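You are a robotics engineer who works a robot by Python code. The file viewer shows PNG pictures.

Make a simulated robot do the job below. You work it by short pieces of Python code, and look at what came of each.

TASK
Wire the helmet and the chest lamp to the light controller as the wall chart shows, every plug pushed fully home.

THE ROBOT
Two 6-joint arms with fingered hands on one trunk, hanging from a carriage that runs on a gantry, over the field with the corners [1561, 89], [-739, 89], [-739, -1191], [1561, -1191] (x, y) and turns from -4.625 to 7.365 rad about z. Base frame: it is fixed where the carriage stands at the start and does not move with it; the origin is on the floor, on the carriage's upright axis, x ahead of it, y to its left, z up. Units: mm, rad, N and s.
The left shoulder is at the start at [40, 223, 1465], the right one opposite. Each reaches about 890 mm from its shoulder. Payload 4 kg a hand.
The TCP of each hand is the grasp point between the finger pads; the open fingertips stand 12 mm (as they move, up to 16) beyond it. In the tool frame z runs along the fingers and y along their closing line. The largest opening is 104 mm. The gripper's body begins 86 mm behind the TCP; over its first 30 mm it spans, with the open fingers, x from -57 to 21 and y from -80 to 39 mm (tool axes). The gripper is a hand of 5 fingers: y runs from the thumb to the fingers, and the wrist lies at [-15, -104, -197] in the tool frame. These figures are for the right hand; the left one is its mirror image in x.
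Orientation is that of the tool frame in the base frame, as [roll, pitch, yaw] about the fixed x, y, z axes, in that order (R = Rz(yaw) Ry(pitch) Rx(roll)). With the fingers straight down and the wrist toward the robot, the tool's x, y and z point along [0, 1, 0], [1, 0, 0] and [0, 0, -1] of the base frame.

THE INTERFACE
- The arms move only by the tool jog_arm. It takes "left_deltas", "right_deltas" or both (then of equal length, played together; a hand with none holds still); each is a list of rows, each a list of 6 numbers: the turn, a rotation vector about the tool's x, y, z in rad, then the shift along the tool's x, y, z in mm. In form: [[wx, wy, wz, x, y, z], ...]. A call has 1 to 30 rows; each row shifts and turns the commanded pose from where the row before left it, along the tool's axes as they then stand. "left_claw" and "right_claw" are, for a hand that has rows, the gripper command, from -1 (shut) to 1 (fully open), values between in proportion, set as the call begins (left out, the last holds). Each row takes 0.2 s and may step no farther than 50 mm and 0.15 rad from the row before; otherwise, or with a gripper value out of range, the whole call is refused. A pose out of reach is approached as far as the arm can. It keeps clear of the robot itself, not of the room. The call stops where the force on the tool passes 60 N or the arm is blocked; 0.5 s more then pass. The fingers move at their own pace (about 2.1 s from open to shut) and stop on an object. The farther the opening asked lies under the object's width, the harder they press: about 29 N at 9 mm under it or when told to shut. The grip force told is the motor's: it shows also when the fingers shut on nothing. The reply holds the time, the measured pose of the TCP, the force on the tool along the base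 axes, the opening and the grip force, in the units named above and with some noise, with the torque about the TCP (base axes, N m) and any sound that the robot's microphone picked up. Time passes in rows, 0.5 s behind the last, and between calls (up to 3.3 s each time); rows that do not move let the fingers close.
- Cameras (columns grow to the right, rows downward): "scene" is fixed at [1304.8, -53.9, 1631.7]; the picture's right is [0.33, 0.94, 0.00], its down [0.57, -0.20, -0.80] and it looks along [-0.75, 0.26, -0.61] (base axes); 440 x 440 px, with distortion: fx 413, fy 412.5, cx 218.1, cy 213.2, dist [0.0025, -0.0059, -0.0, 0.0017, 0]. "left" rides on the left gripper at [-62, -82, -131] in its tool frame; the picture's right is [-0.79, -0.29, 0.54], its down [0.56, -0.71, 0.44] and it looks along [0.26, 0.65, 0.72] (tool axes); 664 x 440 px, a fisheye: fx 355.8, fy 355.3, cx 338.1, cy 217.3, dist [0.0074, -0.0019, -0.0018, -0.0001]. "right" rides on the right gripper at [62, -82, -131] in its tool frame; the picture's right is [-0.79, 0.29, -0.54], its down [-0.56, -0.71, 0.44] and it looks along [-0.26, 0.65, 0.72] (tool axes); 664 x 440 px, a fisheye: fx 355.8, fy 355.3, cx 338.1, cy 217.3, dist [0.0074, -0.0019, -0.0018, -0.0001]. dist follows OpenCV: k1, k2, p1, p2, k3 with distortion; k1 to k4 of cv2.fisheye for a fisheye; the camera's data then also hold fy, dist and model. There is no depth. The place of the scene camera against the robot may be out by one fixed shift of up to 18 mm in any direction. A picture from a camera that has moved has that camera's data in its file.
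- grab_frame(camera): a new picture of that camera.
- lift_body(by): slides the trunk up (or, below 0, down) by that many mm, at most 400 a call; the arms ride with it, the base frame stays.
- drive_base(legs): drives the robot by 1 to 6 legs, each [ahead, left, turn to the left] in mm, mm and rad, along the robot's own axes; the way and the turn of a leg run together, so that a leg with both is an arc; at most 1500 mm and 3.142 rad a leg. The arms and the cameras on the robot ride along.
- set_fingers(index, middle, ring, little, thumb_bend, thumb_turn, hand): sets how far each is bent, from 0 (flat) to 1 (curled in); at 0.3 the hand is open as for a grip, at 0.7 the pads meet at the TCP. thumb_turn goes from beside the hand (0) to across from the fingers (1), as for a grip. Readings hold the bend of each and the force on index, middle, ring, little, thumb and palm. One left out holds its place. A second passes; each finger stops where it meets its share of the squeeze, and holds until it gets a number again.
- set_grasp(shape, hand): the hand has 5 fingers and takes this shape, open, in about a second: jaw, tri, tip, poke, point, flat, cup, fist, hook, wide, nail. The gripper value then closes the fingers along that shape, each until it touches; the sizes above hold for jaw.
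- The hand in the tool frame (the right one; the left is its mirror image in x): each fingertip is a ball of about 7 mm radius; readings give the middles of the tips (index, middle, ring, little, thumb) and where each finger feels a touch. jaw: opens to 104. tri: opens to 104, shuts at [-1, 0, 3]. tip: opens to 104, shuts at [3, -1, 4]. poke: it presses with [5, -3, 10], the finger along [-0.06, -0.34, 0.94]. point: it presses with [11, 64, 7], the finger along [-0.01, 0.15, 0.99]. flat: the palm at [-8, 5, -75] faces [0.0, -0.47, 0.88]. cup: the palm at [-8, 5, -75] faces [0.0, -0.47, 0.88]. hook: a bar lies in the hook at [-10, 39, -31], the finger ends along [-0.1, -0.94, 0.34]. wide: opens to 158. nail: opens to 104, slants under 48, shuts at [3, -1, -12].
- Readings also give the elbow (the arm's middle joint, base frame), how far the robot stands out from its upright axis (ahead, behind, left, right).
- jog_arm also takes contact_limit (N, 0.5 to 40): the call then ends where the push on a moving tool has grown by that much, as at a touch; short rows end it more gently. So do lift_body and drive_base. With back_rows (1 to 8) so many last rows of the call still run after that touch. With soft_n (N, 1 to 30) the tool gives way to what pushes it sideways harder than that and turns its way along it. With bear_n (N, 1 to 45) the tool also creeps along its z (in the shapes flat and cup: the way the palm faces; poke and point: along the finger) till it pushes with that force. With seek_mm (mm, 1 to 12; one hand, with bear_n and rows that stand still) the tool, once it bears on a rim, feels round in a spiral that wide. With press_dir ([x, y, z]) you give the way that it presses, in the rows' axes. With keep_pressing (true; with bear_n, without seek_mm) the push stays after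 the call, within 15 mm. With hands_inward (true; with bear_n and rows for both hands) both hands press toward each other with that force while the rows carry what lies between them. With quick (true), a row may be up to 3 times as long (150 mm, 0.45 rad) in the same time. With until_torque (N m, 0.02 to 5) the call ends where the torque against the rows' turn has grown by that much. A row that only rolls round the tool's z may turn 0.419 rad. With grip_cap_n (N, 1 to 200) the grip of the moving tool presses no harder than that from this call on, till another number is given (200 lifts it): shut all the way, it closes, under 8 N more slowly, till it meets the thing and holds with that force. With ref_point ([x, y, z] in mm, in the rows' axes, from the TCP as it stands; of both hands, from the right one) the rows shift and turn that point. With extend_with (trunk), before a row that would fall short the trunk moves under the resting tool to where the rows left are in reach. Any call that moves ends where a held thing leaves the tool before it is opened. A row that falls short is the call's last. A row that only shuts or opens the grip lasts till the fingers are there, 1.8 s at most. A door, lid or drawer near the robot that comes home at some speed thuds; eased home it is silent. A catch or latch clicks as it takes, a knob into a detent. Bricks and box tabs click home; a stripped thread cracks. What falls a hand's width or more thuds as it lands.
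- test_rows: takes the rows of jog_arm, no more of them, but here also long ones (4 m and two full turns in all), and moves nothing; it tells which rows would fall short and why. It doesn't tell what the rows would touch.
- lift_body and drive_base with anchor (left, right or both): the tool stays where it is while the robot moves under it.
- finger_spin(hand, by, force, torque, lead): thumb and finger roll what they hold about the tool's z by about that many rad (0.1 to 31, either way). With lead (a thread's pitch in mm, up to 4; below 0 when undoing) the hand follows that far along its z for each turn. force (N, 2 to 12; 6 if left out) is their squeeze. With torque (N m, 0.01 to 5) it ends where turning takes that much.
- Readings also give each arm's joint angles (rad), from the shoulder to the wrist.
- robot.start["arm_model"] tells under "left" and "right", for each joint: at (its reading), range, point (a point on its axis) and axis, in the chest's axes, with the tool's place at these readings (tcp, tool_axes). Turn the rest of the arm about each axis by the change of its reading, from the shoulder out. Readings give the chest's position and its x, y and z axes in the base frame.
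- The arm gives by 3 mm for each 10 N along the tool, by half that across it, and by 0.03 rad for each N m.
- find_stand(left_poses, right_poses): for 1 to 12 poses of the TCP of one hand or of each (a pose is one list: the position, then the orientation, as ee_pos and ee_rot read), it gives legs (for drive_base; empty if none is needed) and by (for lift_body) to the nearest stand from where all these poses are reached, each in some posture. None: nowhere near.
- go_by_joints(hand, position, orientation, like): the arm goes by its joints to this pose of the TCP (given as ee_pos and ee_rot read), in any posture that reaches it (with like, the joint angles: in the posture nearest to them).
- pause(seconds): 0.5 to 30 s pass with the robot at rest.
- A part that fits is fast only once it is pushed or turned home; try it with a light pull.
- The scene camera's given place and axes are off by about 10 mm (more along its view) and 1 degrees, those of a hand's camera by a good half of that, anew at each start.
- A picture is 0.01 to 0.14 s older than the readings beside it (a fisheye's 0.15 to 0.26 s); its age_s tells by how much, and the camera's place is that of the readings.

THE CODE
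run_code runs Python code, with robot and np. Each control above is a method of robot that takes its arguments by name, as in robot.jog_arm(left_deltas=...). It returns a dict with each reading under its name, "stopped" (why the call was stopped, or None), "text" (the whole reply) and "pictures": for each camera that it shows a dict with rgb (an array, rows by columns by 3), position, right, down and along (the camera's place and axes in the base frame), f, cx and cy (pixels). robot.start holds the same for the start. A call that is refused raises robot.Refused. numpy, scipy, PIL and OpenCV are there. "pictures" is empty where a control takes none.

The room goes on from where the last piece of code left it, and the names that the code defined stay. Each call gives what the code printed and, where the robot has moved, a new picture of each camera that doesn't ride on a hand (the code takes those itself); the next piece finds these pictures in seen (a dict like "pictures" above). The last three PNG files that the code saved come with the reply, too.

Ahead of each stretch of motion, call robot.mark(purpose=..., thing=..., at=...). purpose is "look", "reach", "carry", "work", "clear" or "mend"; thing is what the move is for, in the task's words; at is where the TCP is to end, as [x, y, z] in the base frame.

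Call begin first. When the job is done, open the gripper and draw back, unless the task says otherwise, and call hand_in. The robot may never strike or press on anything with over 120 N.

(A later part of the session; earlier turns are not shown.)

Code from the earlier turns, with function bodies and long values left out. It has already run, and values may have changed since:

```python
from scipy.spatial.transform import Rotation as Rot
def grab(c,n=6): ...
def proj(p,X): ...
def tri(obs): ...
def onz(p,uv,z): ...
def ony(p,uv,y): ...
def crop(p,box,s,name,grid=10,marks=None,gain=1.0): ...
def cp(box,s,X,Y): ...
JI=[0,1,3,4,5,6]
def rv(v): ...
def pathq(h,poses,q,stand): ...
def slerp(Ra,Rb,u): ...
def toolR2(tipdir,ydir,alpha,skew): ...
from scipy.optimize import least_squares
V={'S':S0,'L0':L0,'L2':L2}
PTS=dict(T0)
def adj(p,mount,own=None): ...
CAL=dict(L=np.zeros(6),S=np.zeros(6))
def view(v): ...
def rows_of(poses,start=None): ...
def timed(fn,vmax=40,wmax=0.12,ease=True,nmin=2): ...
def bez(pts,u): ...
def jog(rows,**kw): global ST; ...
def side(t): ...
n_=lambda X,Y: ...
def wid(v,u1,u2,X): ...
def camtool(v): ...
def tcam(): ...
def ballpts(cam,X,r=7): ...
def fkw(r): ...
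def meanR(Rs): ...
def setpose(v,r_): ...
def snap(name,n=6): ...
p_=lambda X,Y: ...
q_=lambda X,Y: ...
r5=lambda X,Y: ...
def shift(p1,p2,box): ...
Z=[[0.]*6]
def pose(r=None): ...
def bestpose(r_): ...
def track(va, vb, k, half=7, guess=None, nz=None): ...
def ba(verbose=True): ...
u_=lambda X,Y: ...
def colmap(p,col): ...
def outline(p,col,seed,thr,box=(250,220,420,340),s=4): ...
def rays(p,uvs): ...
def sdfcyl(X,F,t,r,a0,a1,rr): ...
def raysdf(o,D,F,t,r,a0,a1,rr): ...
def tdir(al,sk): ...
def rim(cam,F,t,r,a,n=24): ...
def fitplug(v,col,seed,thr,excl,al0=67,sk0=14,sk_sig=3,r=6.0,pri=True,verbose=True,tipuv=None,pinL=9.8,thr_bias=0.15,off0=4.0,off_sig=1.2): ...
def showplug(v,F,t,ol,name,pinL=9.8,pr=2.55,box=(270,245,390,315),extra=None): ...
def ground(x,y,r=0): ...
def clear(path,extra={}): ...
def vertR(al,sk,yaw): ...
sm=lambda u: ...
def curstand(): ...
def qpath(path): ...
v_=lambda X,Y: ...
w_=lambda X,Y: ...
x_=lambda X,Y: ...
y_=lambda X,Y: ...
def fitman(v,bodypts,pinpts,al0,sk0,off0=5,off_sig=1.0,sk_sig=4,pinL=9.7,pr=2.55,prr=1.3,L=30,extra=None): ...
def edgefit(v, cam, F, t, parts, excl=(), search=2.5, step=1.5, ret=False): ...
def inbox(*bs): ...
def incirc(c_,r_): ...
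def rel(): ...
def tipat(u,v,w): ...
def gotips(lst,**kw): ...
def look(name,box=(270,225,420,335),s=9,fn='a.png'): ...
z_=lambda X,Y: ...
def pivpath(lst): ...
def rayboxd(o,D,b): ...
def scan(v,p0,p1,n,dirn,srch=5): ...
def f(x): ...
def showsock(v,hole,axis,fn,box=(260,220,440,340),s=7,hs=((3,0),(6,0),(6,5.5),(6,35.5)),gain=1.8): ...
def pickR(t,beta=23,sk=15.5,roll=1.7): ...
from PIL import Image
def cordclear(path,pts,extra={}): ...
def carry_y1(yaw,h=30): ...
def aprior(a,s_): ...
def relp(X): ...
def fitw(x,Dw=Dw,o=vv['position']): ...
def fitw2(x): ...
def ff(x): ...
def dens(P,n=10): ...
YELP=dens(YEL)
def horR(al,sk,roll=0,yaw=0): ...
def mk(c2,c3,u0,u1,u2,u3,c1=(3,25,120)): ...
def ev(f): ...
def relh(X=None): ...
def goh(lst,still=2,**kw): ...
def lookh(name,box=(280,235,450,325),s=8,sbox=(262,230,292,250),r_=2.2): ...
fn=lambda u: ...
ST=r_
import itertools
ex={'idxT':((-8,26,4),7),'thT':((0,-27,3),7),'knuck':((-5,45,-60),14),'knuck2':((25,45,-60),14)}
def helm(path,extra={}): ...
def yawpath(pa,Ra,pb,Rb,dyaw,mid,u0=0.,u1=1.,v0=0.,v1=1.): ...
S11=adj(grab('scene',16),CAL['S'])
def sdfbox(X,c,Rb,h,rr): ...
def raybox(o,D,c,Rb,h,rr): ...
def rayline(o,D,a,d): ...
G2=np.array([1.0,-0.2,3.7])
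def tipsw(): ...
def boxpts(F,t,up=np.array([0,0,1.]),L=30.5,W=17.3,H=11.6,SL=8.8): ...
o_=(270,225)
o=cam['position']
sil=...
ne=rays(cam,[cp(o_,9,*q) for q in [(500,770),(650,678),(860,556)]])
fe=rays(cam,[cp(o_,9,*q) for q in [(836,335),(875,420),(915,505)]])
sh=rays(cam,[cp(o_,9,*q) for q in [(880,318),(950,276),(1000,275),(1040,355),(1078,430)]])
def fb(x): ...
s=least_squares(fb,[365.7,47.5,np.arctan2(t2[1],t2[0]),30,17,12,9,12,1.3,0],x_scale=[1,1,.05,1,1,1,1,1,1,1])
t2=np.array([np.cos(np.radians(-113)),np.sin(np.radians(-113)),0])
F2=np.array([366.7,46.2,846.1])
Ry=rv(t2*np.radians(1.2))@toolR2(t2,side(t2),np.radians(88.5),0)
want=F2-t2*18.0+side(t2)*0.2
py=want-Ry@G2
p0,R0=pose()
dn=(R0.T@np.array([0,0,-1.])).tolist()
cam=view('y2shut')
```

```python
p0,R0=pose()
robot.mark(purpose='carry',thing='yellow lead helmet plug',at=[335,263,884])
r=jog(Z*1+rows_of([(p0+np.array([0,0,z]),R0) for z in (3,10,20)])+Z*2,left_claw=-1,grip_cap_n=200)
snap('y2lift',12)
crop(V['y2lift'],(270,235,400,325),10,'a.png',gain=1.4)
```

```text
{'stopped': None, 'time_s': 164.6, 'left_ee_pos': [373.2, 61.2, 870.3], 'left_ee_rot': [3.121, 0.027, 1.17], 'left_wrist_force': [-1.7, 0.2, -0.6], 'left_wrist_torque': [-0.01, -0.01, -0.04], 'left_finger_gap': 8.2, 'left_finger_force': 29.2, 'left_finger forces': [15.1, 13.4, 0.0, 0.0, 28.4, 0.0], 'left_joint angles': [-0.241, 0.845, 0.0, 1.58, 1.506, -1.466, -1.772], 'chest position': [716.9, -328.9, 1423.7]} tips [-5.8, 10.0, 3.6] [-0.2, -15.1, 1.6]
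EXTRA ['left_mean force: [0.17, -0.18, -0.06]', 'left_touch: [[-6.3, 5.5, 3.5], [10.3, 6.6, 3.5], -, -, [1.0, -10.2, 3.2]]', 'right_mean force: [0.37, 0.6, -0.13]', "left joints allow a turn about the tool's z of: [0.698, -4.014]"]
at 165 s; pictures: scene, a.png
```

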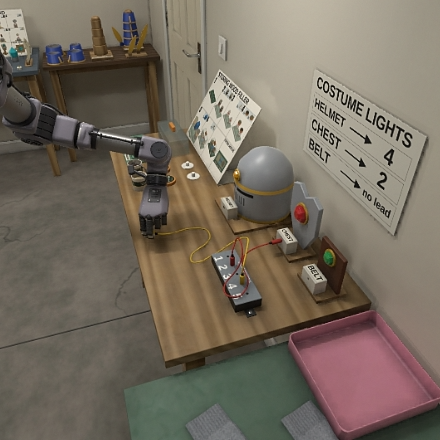

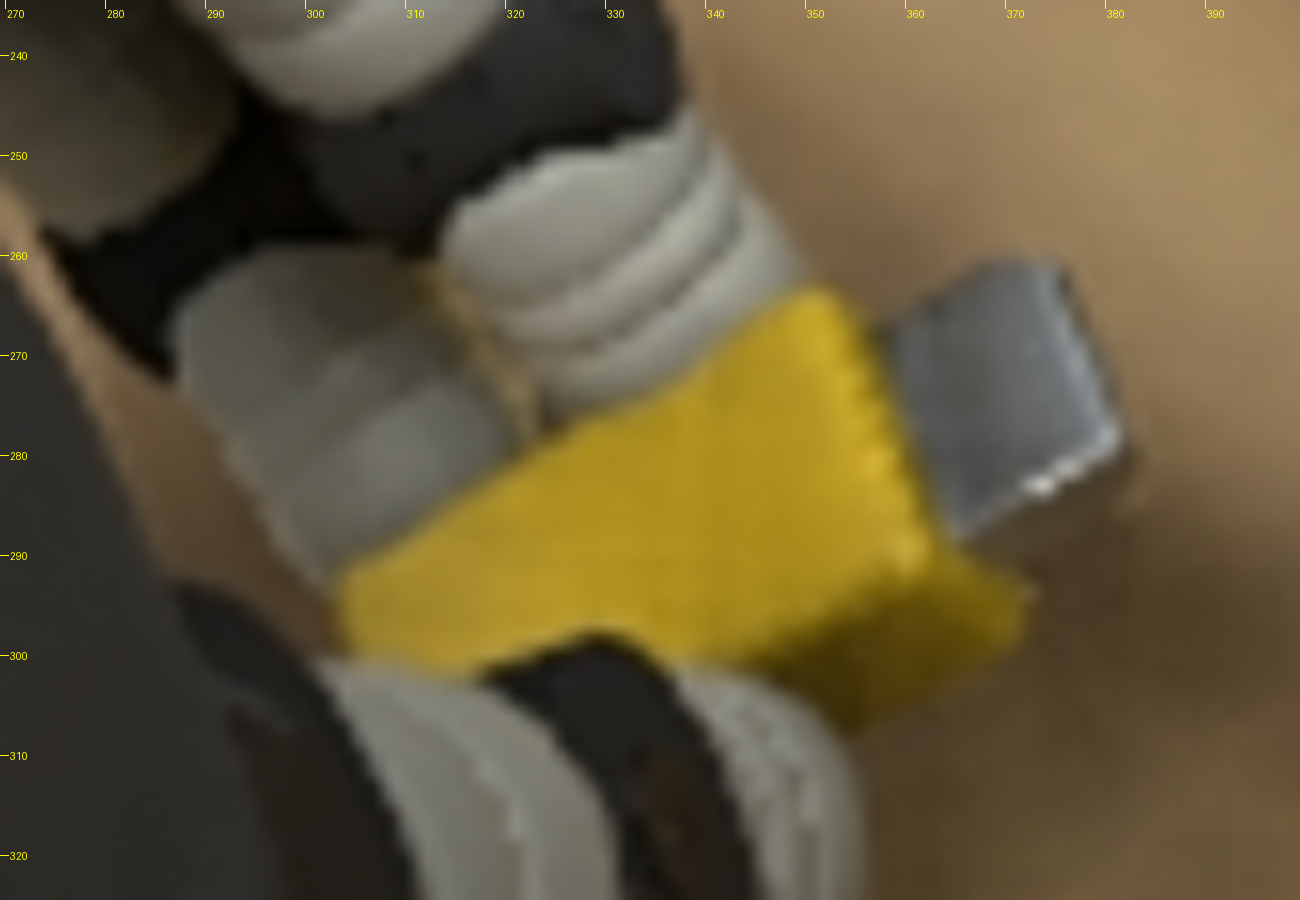

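```python
DIMS=dict(L=31.0,W=17.2,H=11.8,SL=8.4,rr=1.66)
def boxres(o,F,Rb,sil,sh,ne=None,fe=None):
    L,W,H,SL,rr=[DIMS[k] for k in ('L','W','H','SL','rr')];t,sd,up=Rb.T
    r=[raybox(o,sil,F-t*L/2,Rb,(L/2,W/2,H/2),rr)/.25,raybox(o,sh,F+t*(SL/2-1),Rb,(SL/2+1,6,2.25),.8)/.3]
    if ne is not None: r.append(rayline(o,ne,F-sd*(W/2-.3*rr)+up*(H/2-.3*rr),t)/.5)
    return np.concatenate(r)
tc=tcam()
o_=(270,225)
silA=rays(tc,[cp(o_,9,*q) for q in [(340,580),(450,508),(600,420),(700,358),(745,346),(775,375),(303,625),(312,690),(830,716),(900,675),(935,635),(915,600)]])
shA=rays(tc,[cp(o_,9,*q) for q in [(840,350),(900,317),(948,320),(985,395),(1021,470)]])
neA=rays(tc,[cp(o_,9,*q) for q in [(700,662),(790,607)]])
p,R=V['y2shut']['pose']
def w2t(x):
    t=np.array([np.cos(x[2]),np.sin(x[2]),0]);Rb=np.c_[t,side(t),[0,0,1.]];F=np.array([x[0],x[1],846.1+x[3]]);return R.T@(F-p),R.T@Rb
s=least_squares(lambda x:np.r_[boxres(tc['position'],*w2t(x),silA,shA,neA),x[3]/.5],[366,47,np.radians(-113),0],x_scale=[1,1,.05,1]);FA,RA=w2t(s.x);print(s.x,np.degrees(s.x[2]),s.fun.round(1));print(FA,RA)
o_=(270,235)
silB=rays(tc,[cp(o_,10,*q) for q in [(380,551),(480,487),(720,345),(780,302),(825,288),(858,320),(333,595),(343,645),(900,712),(980,668),(1026,620),(1000,575)]])
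shB=rays(tc,[cp(o_,10,*q) for q in [(920,302),(985,264),(1062,270),(1098,355),(1128,440),(1135,490),(1070,535)]])
neB=rays(tc,[cp(o_,10,*q) for q in [(780,640),(860,595)]])
def fB(x): return np.r_[boxres(tc['position'],FA+x[:3],RA@rv(x[3:]),silB,shB,neB),x[:3]/0.8,x[3:]/0.035]
s=least_squares(fB,np.zeros(6),x_scale=[1,1,1,.05,.05,.05]);print(s.x[:3],np.degrees(s.x[3:]),s.fun.round(1))
FB=FA+s.x[:3];RB=RA@rv(s.x[3:]);print(FB,RB)
def boxp(F,Rb):
    t,sd,up=Rb.T
    return np.array([F-t*a+sd*b*8.6+up*c*5.9 for a in (0,31) for b in (-1,1) for c in (-1,1)]+[F+t*8.4+sd*b*6+up*c*2.25 for b in (-1,1) for c in (-1,1)])
crop(V['y2lift'],(270,235,400,325),10,'a.png',gain=1.4,marks=proj(tc,boxp(FB,RB)))
print((np.array(ST['left_fingertips'])[[0,1,4]]-FB)@RB)
```

```text
[365.27  48.09  -1.97  -0.29] -112.67002631553669 [ 0.6  1.2 -0.  -0.3 -1.  -2.5 -1.9 -0.5  0.   0.1  0.6 -0.8  0.8  0.   1.1  0.3  0.6  0.7  0.8 -0.6]
[-15.06  -2.02   6.8 ] [[-1.    0.01 -0.03]
 [ 0.01  1.    0.02]
 [ 0.03  0.02 -1.  ]]
[ 0.47 -0.36  0.01] [-0.89 -1.51 -1.6 ] [-0.2  0.3 -0.9  0.   0.1 -1.7 -0.5 -0.6 -0.4 -0.1 -0.4 -2.4  1.4  1.1  1.8  1.2  0.6  0.9  1.7  0.5  0.3  0.6 -0.5  0.  -0.4 -0.8 -0.8]
[-14.6   -2.38   6.82] [[-1.   -0.02 -0.  ]
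 [-0.02  1.    0.04]
 [ 0.    0.04 -1.  ]]
[[ -9.07  12.07   3.63]
 [-25.48  12.41   3.62]
 [-14.13 -13.2    4.73]]
at 165 s; pictures: a.png
```

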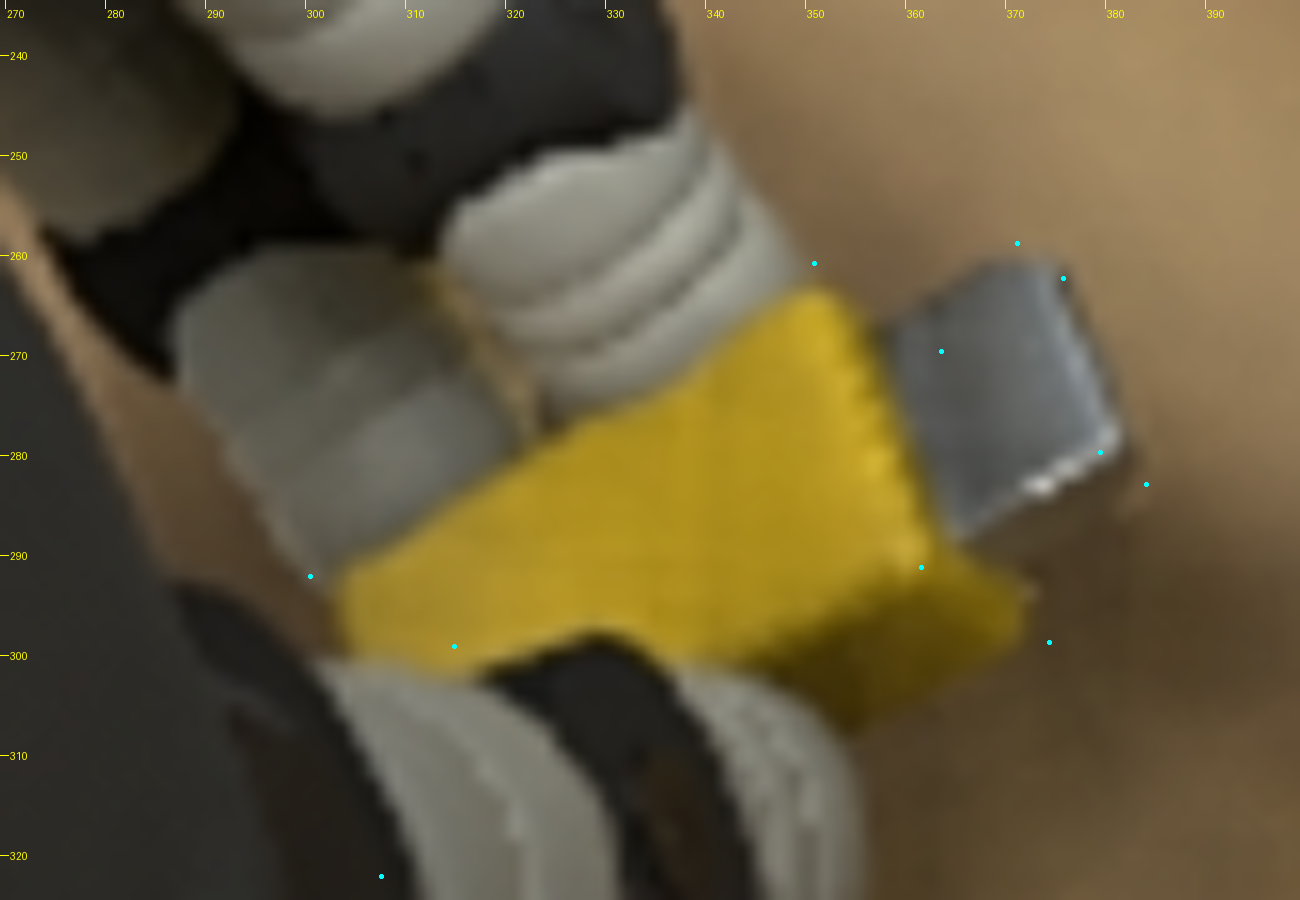

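```python
FB=(FA+FB)/2;RB=RA@rv(s.x[3:]*np.array([.3,.3,.5]));TIP=FB+RB[:,0]*8.4;print(FB,RB,TIP)
hE=np.array([335.2,301.0,880.4])
Wp=np.array([[0,1.,0],[-1,0,0],[0,0,1]]).T   # plug axes in the world: t, side, up
Rh=Wp@RB.T
ph=hE+np.array([0,-14,0])-Rh@TIP
p0,R0=pose();tw=R0@RB[:,0];dy=np.pi/2-np.arctan2(tw[1],tw[0]);print(np.degrees(dy),ph)
f=yawpath(p0,R0,ph,Rh,dy,[np.array([385,75,1040.]),np.array([410,150,1060.]),np.array([345,175,975.]),np.array([337,235,895.])],u0=.06,u1=.72)
path=timed(f,vmax=30,wmax=0.145)
print(len(path));Q=qpath(path);print(np.array(Q)[::4].round(2));print(helm(path,ex));print(clear(path,ex));print(cordclear(path,YELP,ex))
for (p,R) in path[::3]: print(p.round(0),round(np.degrees(np.arctan2(*(R@RB[:,0])[1::-1]))))
```

```text
[-14.83  -2.2    6.81] [[-1.   -0.01 -0.02]
 [-0.01  1.    0.02]
 [ 0.02  0.02 -1.  ]] [-23.23  -2.27   6.98]
203.50508815417479 [333.28 263.61 886.95]
31
margin -1 sv 0 n 6 [-0.78  1.73  1.85  2.5  -0.58 -1.67] max dq [0.23 0.31 0.07 0.47 0.32 0.2 ]
[[-0.26  0.88  1.62  1.54 -1.45 -1.74]
 [-0.56  1.42  1.86  2.03 -0.89 -1.47]]
{'cam': 37, 'thumbIP': 60, 'thumbB': 40, 'idxPIP': 57, 'idxDIP': 57, 'ring': 89, 'little': 99, 'littleM': 93, 'wrist': 87, 'cuff': 55, 'idxT': 57, 'thT': 64, 'knuck': 52, 'knuck2': 76}
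{'cam': (np.float64(170.8), 0), 'thumbIP': (np.float64(57.3), 0), 'thumbB': (np.float64(110.3), 0), 'idxPIP': (np.float64(67.9), 0), 'idxDIP': (np.float64(50.6), 0), 'ring': (np.float64(69.4), 0), 'little': (np.float64(79.9), 0), 'littleM': (np.float64(113.9), 0), 'wrist': (np.float64(180.3), 0), 'cuff': (np.float64(140.2), 0), 'idxT': (np.float64(33.6), 0), 'thT': (np.float64(33.4), 0), 'knuck': (np.float64(90.9), 0), 'knuck2': (np.float64(90.1), 0)}
{'cam': (np.float64(134.1), 30), 'thumbIP': (np.float64(122.4), 29), 'thumbB': (np.float64(133.2), 30), 'idxPIP': (np.float64(196.2), 29), 'idxDIP': (np.float64(181.1), 28), 'ring': (np.float64(161.5), 0), 'little': (np.float64(153.3), 0), 'littleM': (np.float64(169.3), 0), 'wrist': (np.float64(125.8), 30), 'cuff': (np.float64(129.7), 30), 'idxT': (np.float64(177.4), 28), 'thT': (np.float64(126.4), 28), 'knuck': (np.float64(199.5), 0), 'knuck2': (np.float64(172.6), 0)}
[374.  63. 884.] -114
[382.  81. 963.] -104
[384.  99. 993.] -80
[ 384.  113. 1004.] -55
[ 382.  126. 1007.] -30
[ 379.  138. 1006.] -5
[ 375.  151. 1000.] 20
[369. 164. 990.] 45
[361. 181. 973.] 69
[346. 215. 932.] 90
[333. 264. 887.] 90
at 165 s; pictures: none, as the robot has not moved
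```

```python
qs=np.array(ST['left_joint angles'])[JI]
cands=[]
for zz,xx,y1_,y2_,u0,u1 in itertools.product((985,1010,1040),(440,480,520),(110,150),(190,230),(.06,.14),(.72,)):
    mid=[np.array([xx-20,y1_,zz-20.]),np.array([xx,y2_,zz+10.]),np.array([355,180,zz-50.]),np.array([337,232,895.])]
    f=yawpath(p0,R0,ph,Rh,dy,[p0+[3,6,50]]+mid,u0=u0+.06,u1=u1+.05)
    ps=[f(u) for u in np.linspace(0,1,40)]
    mm,ms,Q=pathq('left',ps,qs,curstand())
    if len(Q)<len(ps): continue
    Q=np.array(Q);P_=np.array([p for p,R in ps])
    cands.append((round(ms,3),round(mm,2),np.abs(Q[:,4]).min().round(2),zz,xx,y1_,y2_,u0,P_[:,2].max().round(0),P_[:,0].max().round(0),min(helm(ps,ex).values()),min(v[0] for v in cordclear(ps,YELP,ex).values())))
cands.sort(key=lambda a:-a[0])
for zz in (985,1010,1040):
    for c in [c for c in cands if c[3]==zz][:5]: print([float(x) for x in c])
```

```text
[0.26, 0.28, 0.84, 985.0, 520.0, 150.0, 230.0, 0.14, 955.0, 450.0, 37.0, 91.3]
[0.246, 0.28, 0.8, 985.0, 520.0, 150.0, 190.0, 0.14, 955.0, 450.0, 37.0, 97.3]
[0.245, 0.28, 0.8, 985.0, 520.0, 150.0, 230.0, 0.06, 955.0, 450.0, 37.0, 93.4]
[0.243, 0.28, 0.8, 985.0, 520.0, 110.0, 230.0, 0.14, 955.0, 450.0, 37.0, 96.1]
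[0.235, 0.29, 0.73, 985.0, 480.0, 150.0, 230.0, 0.14, 955.0, 426.0, 37.0, 102.3]
[0.227, 0.25, 0.82, 1010.0, 520.0, 150.0, 230.0, 0.14, 974.0, 450.0, 37.0, 105.1]
[0.212, 0.25, 0.76, 1010.0, 520.0, 150.0, 230.0, 0.06, 974.0, 450.0, 37.0, 106.5]
[0.208, 0.24, 0.76, 1010.0, 520.0, 150.0, 190.0, 0.14, 974.0, 450.0, 37.0, 108.9]
[0.205, 0.25, 0.76, 1010.0, 520.0, 110.0, 230.0, 0.14, 974.0, 450.0, 37.0, 107.7]
[0.196, 0.24, 0.71, 1010.0, 520.0, 150.0, 190.0, 0.06, 974.0, 450.0, 37.0, 108.8]
[0.172, 0.21, 0.75, 1040.0, 520.0, 150.0, 230.0, 0.14, 997.0, 450.0, 37.0, 116.6]
[0.157, 0.2, 0.69, 1040.0, 520.0, 150.0, 230.0, 0.06, 997.0, 450.0, 37.0, 116.5]
[0.142, 0.2, 0.67, 1040.0, 520.0, 150.0, 190.0, 0.14, 997.0, 450.0, 37.0, 117.9]
[0.139, 0.21, 0.67, 1040.0, 520.0, 110.0, 230.0, 0.14, 997.0, 450.0, 37.0, 116.9]
[0.129, 0.2, 0.61, 1040.0, 520.0, 150.0, 190.0, 0.06, 997.0, 450.0, 37.0, 117.9]
at 165 s; pictures: none, as the robot has not moved
```

```python
zz=1025;mid=[np.array([500,150,zz-20.]),np.array([520,230,zz+10.]),np.array([355,175,zz-50.]),np.array([336,225,897.])]
f=yawpath(p0,R0,ph,Rh,dy,[p0+[3,6,50]]+mid,u0=.17,u1=.77)
U1=0.9
path=timed(lambda u:f(u*U1),vmax=40,wmax=0.148)
rows=rows_of(path);print(len(path),max(np.linalg.norm(r_[:3]) for r_ in rows),max(np.linalg.norm(r_[3:]) for r_ in rows),path[-1][0].round(0))
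Q=qpath(path)
for (p,R) in path[::3]: print(p.round(0),round(np.degrees(np.arctan2(*(R@RB[:,0])[1::-1]))))
if len(rows)<=30: print(robot.test_rows(left_deltas=rows)['text'][:200])
```

```text
29 0.14741631941061428 39.80322861627022 [339. 241. 901.]
margin 0.23 sv 0.19 n 29 [ 0.24  0.32  1.23 -0.35 -1.61  1.8 ] max dq [0.07 0.09 0.13 0.18 0.13 0.23]
[378.  66. 887.] -114
[430. 117. 954.] -104
[445. 140. 972.] -78
[450. 156. 981.] -53
[448. 168. 985.] -28
[443. 178. 986.] -2
[433. 187. 983.] 23
[418. 195. 975.] 48
[397. 204. 962.] 74
[347. 230. 914.] 90
every row is in reach
left fingertips at the last pose, as now bent (base frame): [[329.0, 245.0, 898.0], [328.0, 229.0, 898.0], [346.0, 211.0, 967.0], [348.0, 195.0, 970.0], [354.0, 238.0, 899.0]]
at 165 s; pictures: scene
```

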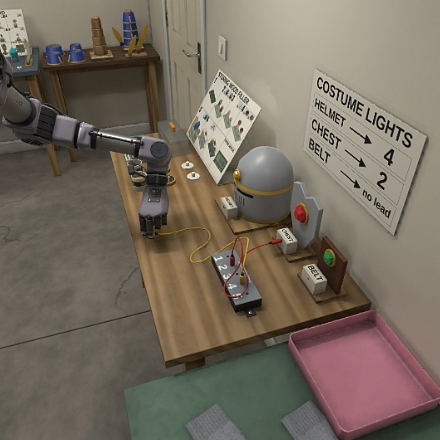

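```python
robot.mark(purpose='carry',thing='yellow lead helmet plug to the helmet socket',at=ph.round(0).tolist())
r=jog(rows+Z*1)
snap('y2w',10)
Image.fromarray(np.clip(V['y2w']['rgb']*1.2,0,255).astype(np.uint8)).save('b.png')
crop(V['y2w'],(270,235,400,325),10,'a.png',gain=1.4,marks=proj(tc,boxp(FB,RB)))
S12=adj(grab('scene',16),CAL['S']);crop(S12,(135,165,295,300),7,'c.png',gain=1.3)
```

```text
{'stopped': None, 'time_s': 171.0, 'left_ee_pos': [340.6, 239.9, 902.2], 'left_ee_rot': [3.117, 0.016, -1.563], 'left_wrist_force': [-0.4, -0.4, -0.1], 'left_wrist_torque': [-0.01, 0.02, -0.03], 'left_finger_gap': 8.2, 'left_finger_force': 28.7, 'left_finger forces': [15.2, 12.6, 0.0, 0.0, 27.8, 0.0], 'left_joint angles': [0.239, 0.316, 0.0, 1.234, -0.349, -1.62, 1.794], 'chest position': [716.9, -328.8, 1423.7]} tips [-5.8, 10.0, 3.6] [0.0, -14.9, 3.0]
EXTRA ['left_touch: [[-7.0, 6.9, 3.7], [9.2, 6.0, 3.9], -, -, [-0.6, -11.1, 3.0]]', "left joints allow a turn about the tool's z of: [3.491, -1.222]"]
at 171 s; pictures: scene, b.png, a.png, c.png
```

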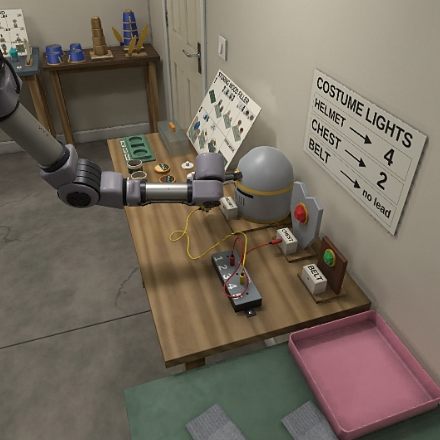

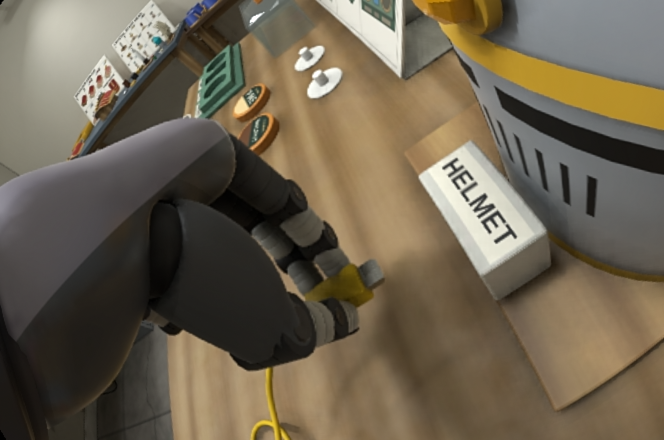

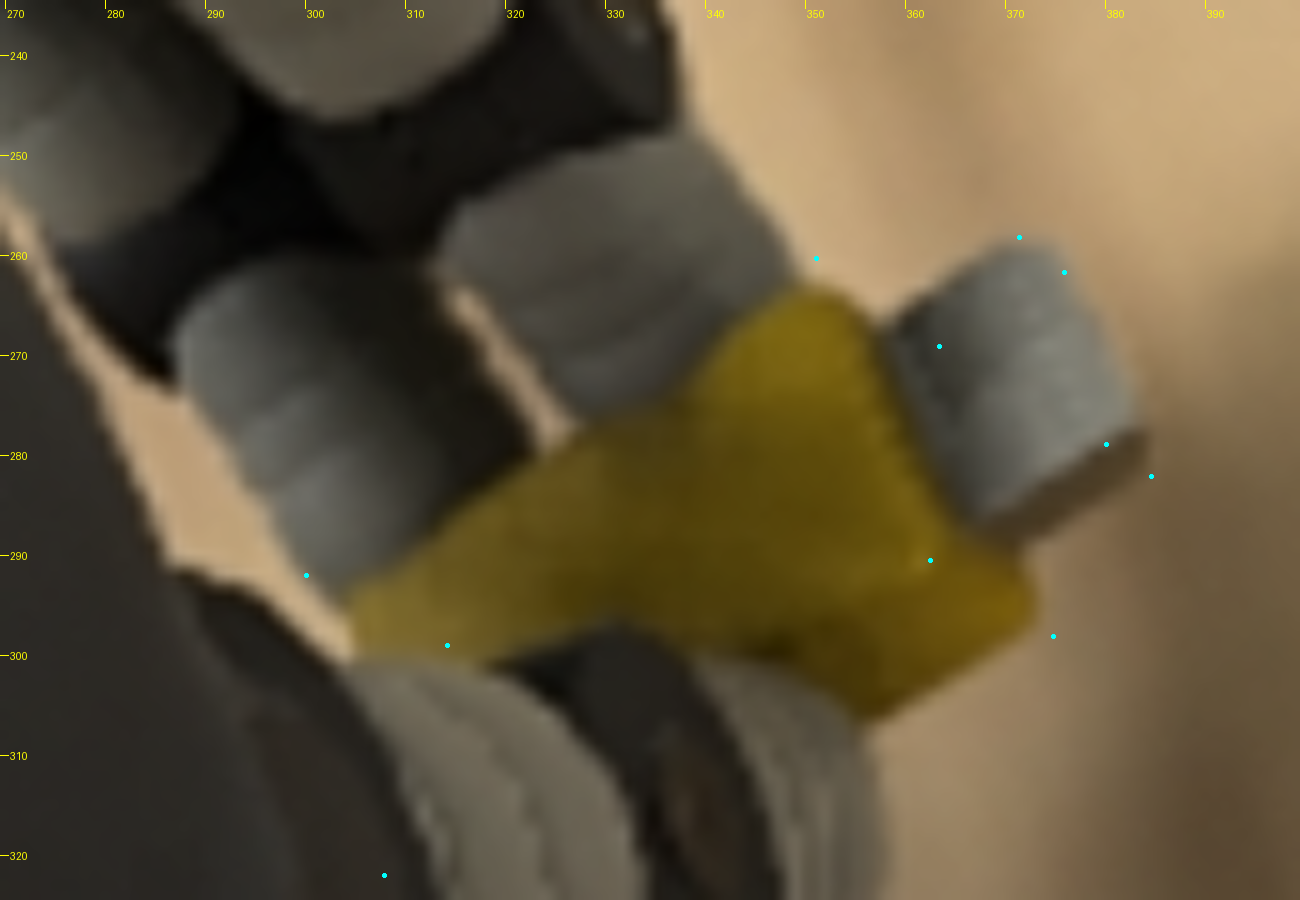

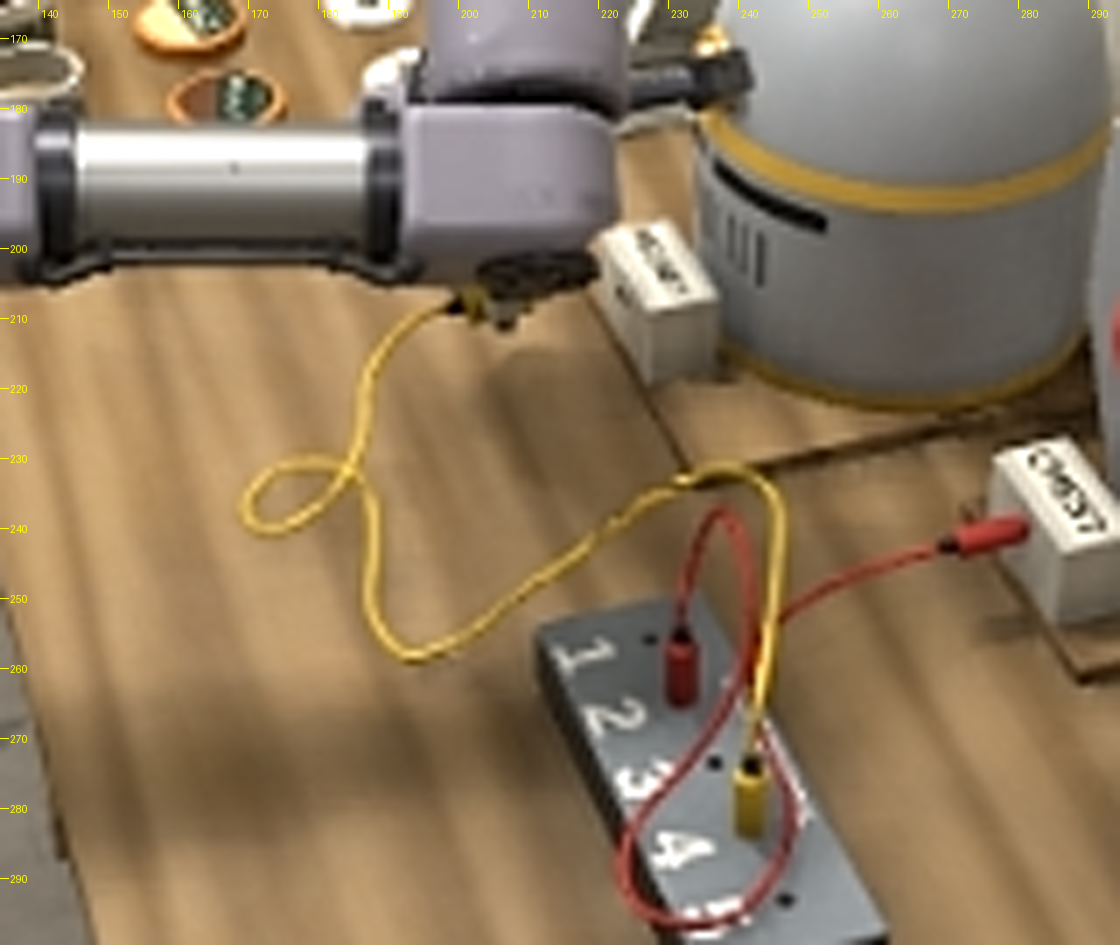

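```python
o_=(270,235)
silC=rays(tc,[cp(o_,10,*q) for q in [(390,567),(480,492),(540,452),(730,328),(785,290),(825,286),(865,312),(347,605),(352,645),(900,710),(980,660),(1035,620),(1035,585)]])
shC=rays(tc,[cp(o_,10,*q) for q in [(920,297),(985,252),(1020,240),(1062,250),(1100,325),(1135,395),(1150,455),(1110,497),(1050,535)]])
seC=rays(tc,[cp(o_,10,*q) for q in [(1000,512),(1060,470),(1120,432)]])
def fC(x,pr=1):
    F=FB+x[:3];Rb=RB@rv(x[3:]);tips=(np.array([[-5.8,10.2,3.7],[10.2,10.3,4.3]])-F)@Rb
    return np.r_[boxres(tc['position'],F,Rb,silC,shC),rayline(tc['position'],seC,F-Rb[:,1]*5.8+Rb[:,2]*2.05,Rb[:,0])/.3,x[:3]/1.0*pr,x[3:]/0.05*pr]
for pr in (1,.3):
    s=least_squares(fC,np.zeros(6),x_scale=[1,1,1,.05,.05,.05],args=(pr,));C=np.sqrt(np.diag(np.linalg.inv(s.jac.T@s.jac)));print(s.x[:3],np.degrees(s.x[3:]),s.fun.round(1),C[:3],np.degrees(C[3:]))
    FC=FB+s.x[:3];RC=RB@rv(s.x[3:]);print(FC+RC[:,0]*8.4,TIP);print((np.array(ST['left_fingertips'])[[0,1,4]]-FC)@RC)
crop(V['y2w'],(270,235,400,325),10,'a.png',gain=1.4,marks=proj(tc,boxp(FC,RC)))
crop(V['y2w'],(400,125,570,315),6,'b.png',gain=1.1,marks=proj(view('y2w'),[PTS[k] for k in ('heFL','heFR','heBL','heBR')]))
```

```text
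[-0.53  0.06 -0.14] [ 2.93 -2.43  0.65] [-1.5  1.   1.   0.3  0.5 -1.2 -1.9 -0.9  0.1 -0.6 -0.6 -1.1 -1.2  0.5  0.6 -0.3  1.6  1.3  1.6  0.2  1.2  1.1 -0.4  0.  -0.1 -0.5  0.1 -0.1  1.  -0.8  0.2] [0.24 0.42 0.69] [1.67 1.05 0.7 ]
[-23.76  -2.12   6.48] [-23.23  -2.27   6.98]
[[ -9.46  12.26   2.95]
 [-26.36  12.1    2.82]
 [-15.32 -12.6    4.34]]
[-0.69 -0.27 -0.74] [ 4.34 -3.48  0.21] [-1.4  1.   0.9  0.1  0.2 -0.9 -1.9 -0.8  0.1 -0.6 -0.6 -1.2 -1.4  0.1  0.2 -0.4  1.5  1.4  1.7  0.3  1.1  1.  -0.1  0.3  0.2 -0.2 -0.1 -0.2  0.5 -0.4  0. ] [0.39 0.73 1.21] [1.95 1.42 0.83]
[-23.92  -2.52   5.74] [-23.23  -2.27   6.98]
[[ -9.68  12.55   2.23]
 [-26.59  12.27   2.42]
 [-15.32 -12.31   4.33]]
at 171 s; pictures: a.png, b.png
```

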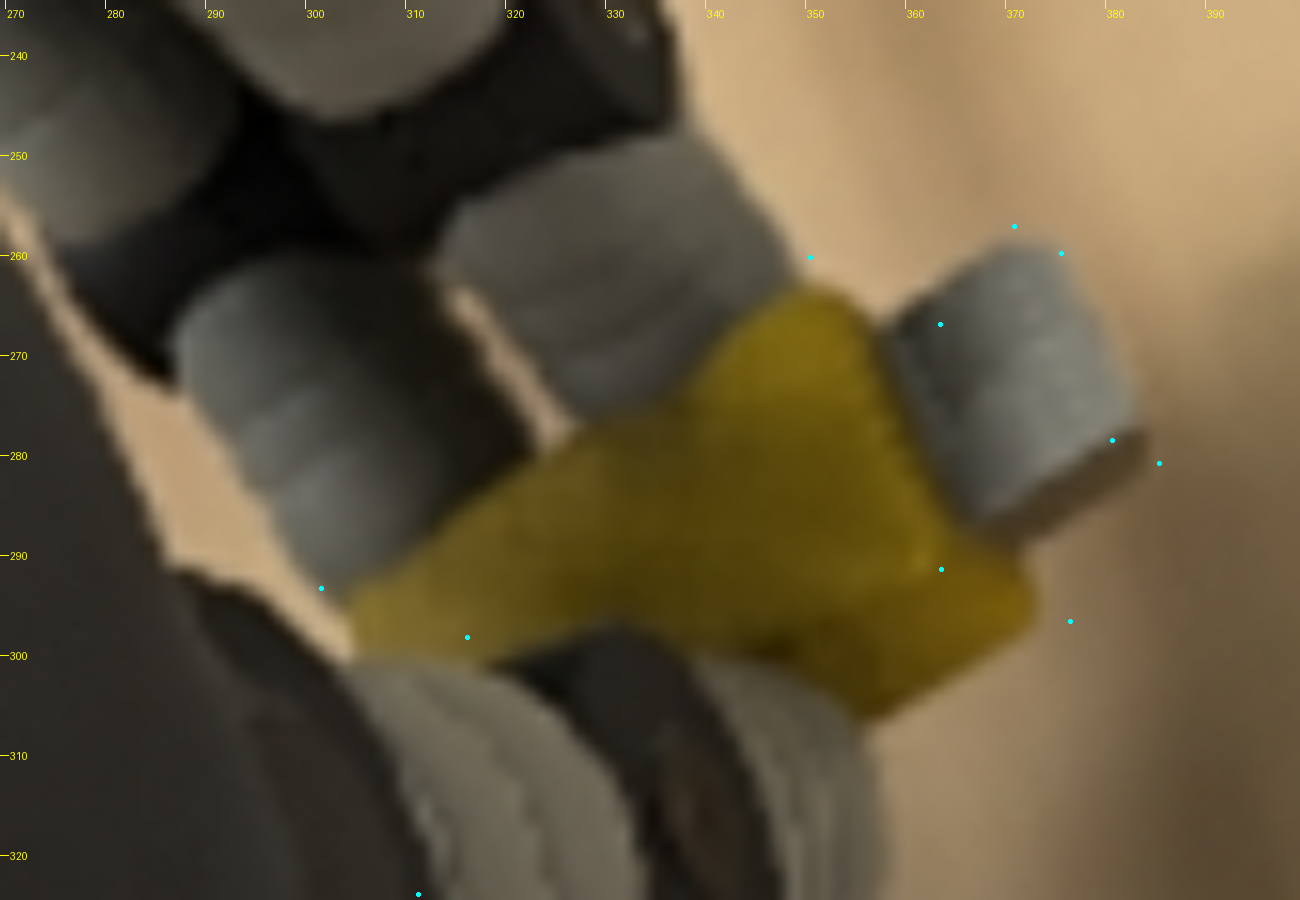

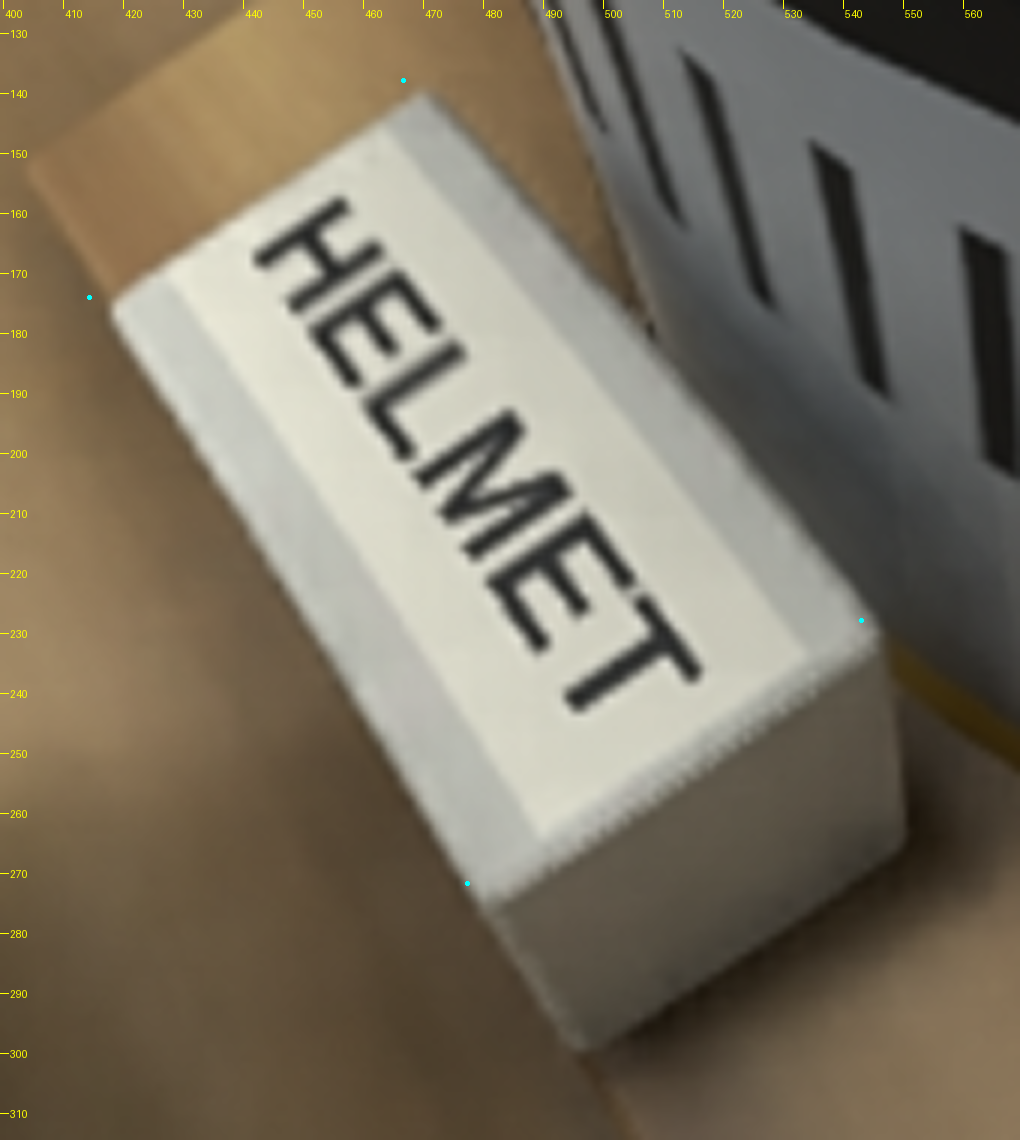

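```python
s=least_squares(fC,np.zeros(6),x_scale=[1,1,1,.05,.05,.05],args=(.7,));FC=FB+s.x[:3];RC=RB@rv(s.x[3:]);TIP=FC+RC[:,0]*8.4;print(TIP,np.degrees(s.x[3:]))
cam=view('y2w');o_=(400,125)
labuv=[cp(o_,6,*q) for q in [(165,271),(386,126),(812,657),(541,838)]]
for z in (892.7,893.7,894.7):
    lab=np.array([onz(cam,u,z) for u in labuv]);print(z,lab.round(1).tolist(),lab.mean(0))
print([onz(cam,cp(o_,6,*q),893.2).round(1) for q in [(108,310),(424,89),(883,640),(487,912),(200,462),(400,775),(550,225),(780,502)]])
print([onz(cam,cp(o_,6,*q),854).round(1) for q in [(583,1056),(908,845)]])
```

```text
[-23.8   -2.23   6.25] [ 3.7  -2.82  0.51]
892.7 [[305.5, 308.0, 892.7], [306.0, 330.8, 892.7], [367.3, 330.5, 892.7], [367.2, 307.9, 892.7]] [336.5  319.28 892.7 ]
893.7 [[306.3, 308.0, 893.7], [306.9, 330.6, 893.7], [367.7, 330.3, 893.7], [367.6, 307.8, 893.7]] [337.15 319.17 893.7 ]
894.7 [[307.2, 307.9, 894.7], [307.8, 330.4, 894.7], [368.2, 330.1, 894.7], [368.1, 307.8, 894.7]] [337.81 319.06 894.7 ]
[array([305.9, 302.1, 893.2]), array([305.5, 335.4, 893.2]), array([369.5, 335.1, 893.2]), array([369.9, 302.1, 893.2]), array([324.6, 301.5, 893.2]), array([357.4, 301.8, 893.2]), array([324.7, 335.6, 893.2]), array([356.3, 335.4, 893.2])]
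[array([369.7, 302.5, 854. ]), array([370. , 335.2, 854. ])]
at 171 s; pictures: none, as the robot has not moved
```

```python
for uv,y in (((349,262),11),((344,253),15),((338,245),19),((336,232),25)): print(ony(tc,uv,y))
hE=np.array([337.3,301.8,880.4]);Rh=Wp@RC.T
p0,R0=pose();p1=hE+np.array([0,-4,0])-Rh@TIP
path=timed(lambda u:(bez([p0,p1+np.array([0.5,-20,3]),p1],u),slerp(R0,Rh,sm(min(1,u/.7)))),vmax=11,wmax=.05)
print(helm([(p1+[0,13,0],Rh)],ex))
r=jog(rows_of(path)+Z*2)
print(relh());p,R=pose();print('angles',np.degrees(Rot.from_matrix(Wp.T@R@RC).as_rotvec()))
snap('y2a',10)
def slotpts(): return np.array([hE+[a*6.2,0,b*2.45] for a in (-1,1) for b in (-1,1)])
crop(V['y2a'],(290,150,490,335),6,'a.png',gain=1.3,marks=np.r_[proj(tc,boxp(FC,RC)[8:]),proj(view('y2a'),[hE+[a*32,b,12.8] for a in (-1,1) for b in (0,33.5)])])
```

```text
[-11.14  11.     7.73]
[-11.63  15.     4.66]
[-11.34  19.     1.83]
[-13.58  25.    -0.04]
{'cam': 16, 'thumbIP': 36, 'thumbB': 19, 'idxPIP': 32, 'idxDIP': 32, 'ring': 68, 'little': 76, 'littleM': 67, 'wrist': 62, 'cuff': 34, 'idxT': 34, 'thT': 41, 'knuck': 34, 'knuck2': 56}
{'stopped': None, 'time_s': 172.5, 'left_ee_pos': [333.2, 273.7, 885.2], 'left_ee_rot': [-3.106, -0.024, -1.572], 'left_wrist_force': [0.6, -0.3, -0.1], 'left_wrist_torque': [0.0, -0.02, 0.02], 'left_finger_gap': 8.1, 'left_finger_force': 29.2, 'left_finger forces': [14.9, 12.9, 0.0, 0.0, 27.8, 0.0], 'left_joint angles': [0.389, 0.328, 0.0, 0.981, -0.295, -1.517, 1.752], 'chest position': [716.9, -328.9, 1423.7]} tips [-5.8, 10.0, 3.6] [0.0, -14.9, 3.0]
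EXTRA ['left_mean force: [-0.29, 0.07, 0.02]', 'left_touch: [[-6.4, 5.7, 3.5], [9.9, 6.1, 4.0], -, -, [0.1, -10.9, 3.1]]', 'right_mean force: [-0.09, 0.11, -0.12]', "left joints allow a turn about the tool's z of: [2.793, -0.524]"]
[-1.25 -4.54 -1.61]
angles [ 0.22 -0.22  0.03]
at 173 s; pictures: scene, a.png
```

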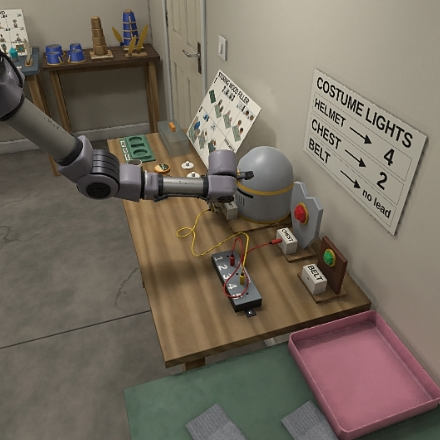

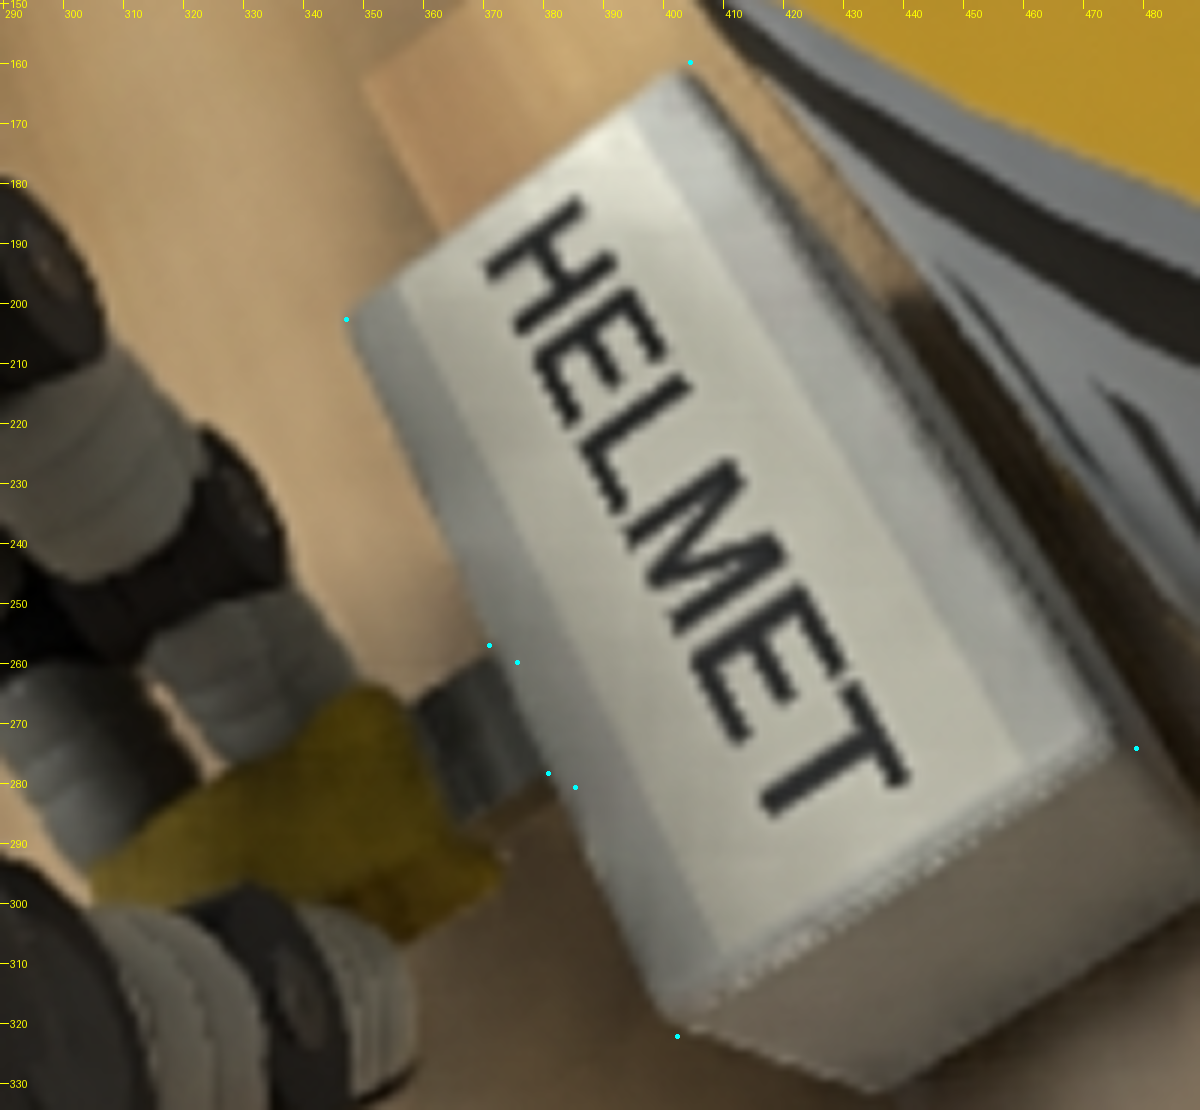

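```python
cam=view('y2a');o_=(290,150)
labuv=[cp(o_,6,*q) for q in [(395,284),(624,113),(1026,768),(728,962)]]
lab=np.array([onz(cam,u,893.7) for u in labuv]);print(lab.round(1).tolist(),lab.mean(0))
print([onz(cam,cp(o_,6,*q),893.2).round(1) for q in [(420,475),(600,865),(450,237),(620,108),(750,968),(1050,780)]])
hE[0]=(lab.mean(0)[0]+0.2+337.3)/2;print(hE)
robot.mark(purpose='work',thing='yellow lead helmet plug into the helmet socket',at=(hE+[0,8.4,0]-Rh@TIP).round(0).tolist())
r=goh([(-0.4,-3.4,-0.6),(0.1,-2.0,0.2)])
print(relh())
```

```text
[[305.8, 306.8, 893.7], [305.8, 329.0, 893.7], [366.6, 329.0, 893.7], [366.9, 307.0, 893.7]] [336.29 317.94 893.7 ]
[array([321.9, 301.9, 893.2]), array([356.3, 301.9, 893.2]), array([304.9, 312.3, 893.2]), array([304.7, 328.9, 893.2]), array([367.9, 308. , 893.2]), array([367.9, 329.8, 893.2])]
[336.89 301.8  880.4 ]
{'stopped': None, 'time_s': 173.4, 'left_ee_pos': [333.2, 275.5, 887.7], 'left_ee_rot': [-3.106, -0.024, -1.572], 'left_wrist_force': [-0.4, 0.4, 0.4], 'left_wrist_torque': [0.05, -0.02, -0.02], 'left_finger_gap': 8.1, 'left_finger_force': 28.8, 'left_finger forces': [15.0, 12.9, 0.0, 0.0, 28.0, 0.1], 'left_joint angles': [0.398, 0.33, 0.0, 0.976, -0.295, -1.517, 1.749], 'chest position': [716.9, -328.9, 1423.7]} tips [-5.8, 10.0, 3.6] [0.0, -14.9, 3.0]
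EXTRA ['left_mean force: [0.57, 0.26, -0.09]', 'left_touch: [[-6.5, 6.0, 4.1], [10.9, 6.1, 4.1], -, -, [0.6, -11.6, 2.8]]', 'right_mean force: [0.13, 0.37, -0.19]', "left joints allow a turn about the tool's z of: [2.793, -0.524]"]
[-1.11 -1.95  1.18]
at 173 s; pictures: scene
```

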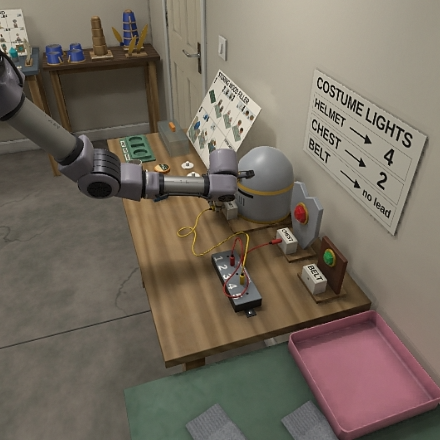

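```python
r=goh([(-0.3,-1.2,0.4),(-0.1,-0.2,0.3),(-0.1,1.0,0.3),(-0.1,2.2,0.3),(-0.1,3.4,0.3),(-0.1,4.6,0.3)],contact_limit=5)
print(relh());snap('y2b',10)
def showhe(v):
    cam=view(v);crop(V[v],(280,150,480,335),6,'a.png',gain=1.5,marks=np.r_[proj(tc,boxp(FC,RC)[:4]),proj(cam,[hE+[a*32,b,12.8] for a in (-1,1) for b in (0,33.5)])])
showhe('y2b')
```

```text
{'stopped': "stopped in row 8 (left hand): the force on the tool changed by as much as was asked; the commanded pose now lies on the row's line, as far along as the tool got", 'time_s': 175.6, 'left_ee_pos': [334.1, 279.5, 887.4], 'left_ee_rot': [-3.106, -0.029, -1.569], 'left_wrist_force': [0.0, -3.9, 1.2], 'left_wrist_torque': [-0.05, 0.01, 0.03], 'left_finger_gap': 8.1, 'left_finger_force': 28.8, 'left_finger forces': [14.9, 13.9, 0.0, 0.0, 28.4, 0.0], 'left_joint angles': [0.421, 0.325, 0.0, 0.941, -0.304, -1.51, 1.747], 'chest position': [716.8, -329.1, 1423.7]} tips [-5.8, 10.0, 3.6] [0.6, -14.5, 3.1]
EXTRA ['left_mean force: [-1.31, -4.6, -0.05]', 'left_touch: [[-6.1, 5.3, 3.8], [10.5, 6.0, 4.0], -, -, [1.1, -11.1, 2.6]]', 'right_mean force: [-0.09, -0.08, -0.17]', "left joints allow a turn about the tool's z of: [2.793, -0.524]", "stopped in row 8 (left hand): the force on the tool changed by as much as was asked; the commanded pose now lies on the row's line, as far along as the tool got"]
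[-0.16  1.72  0.64]
at 176 s; pictures: scene, a.png
```

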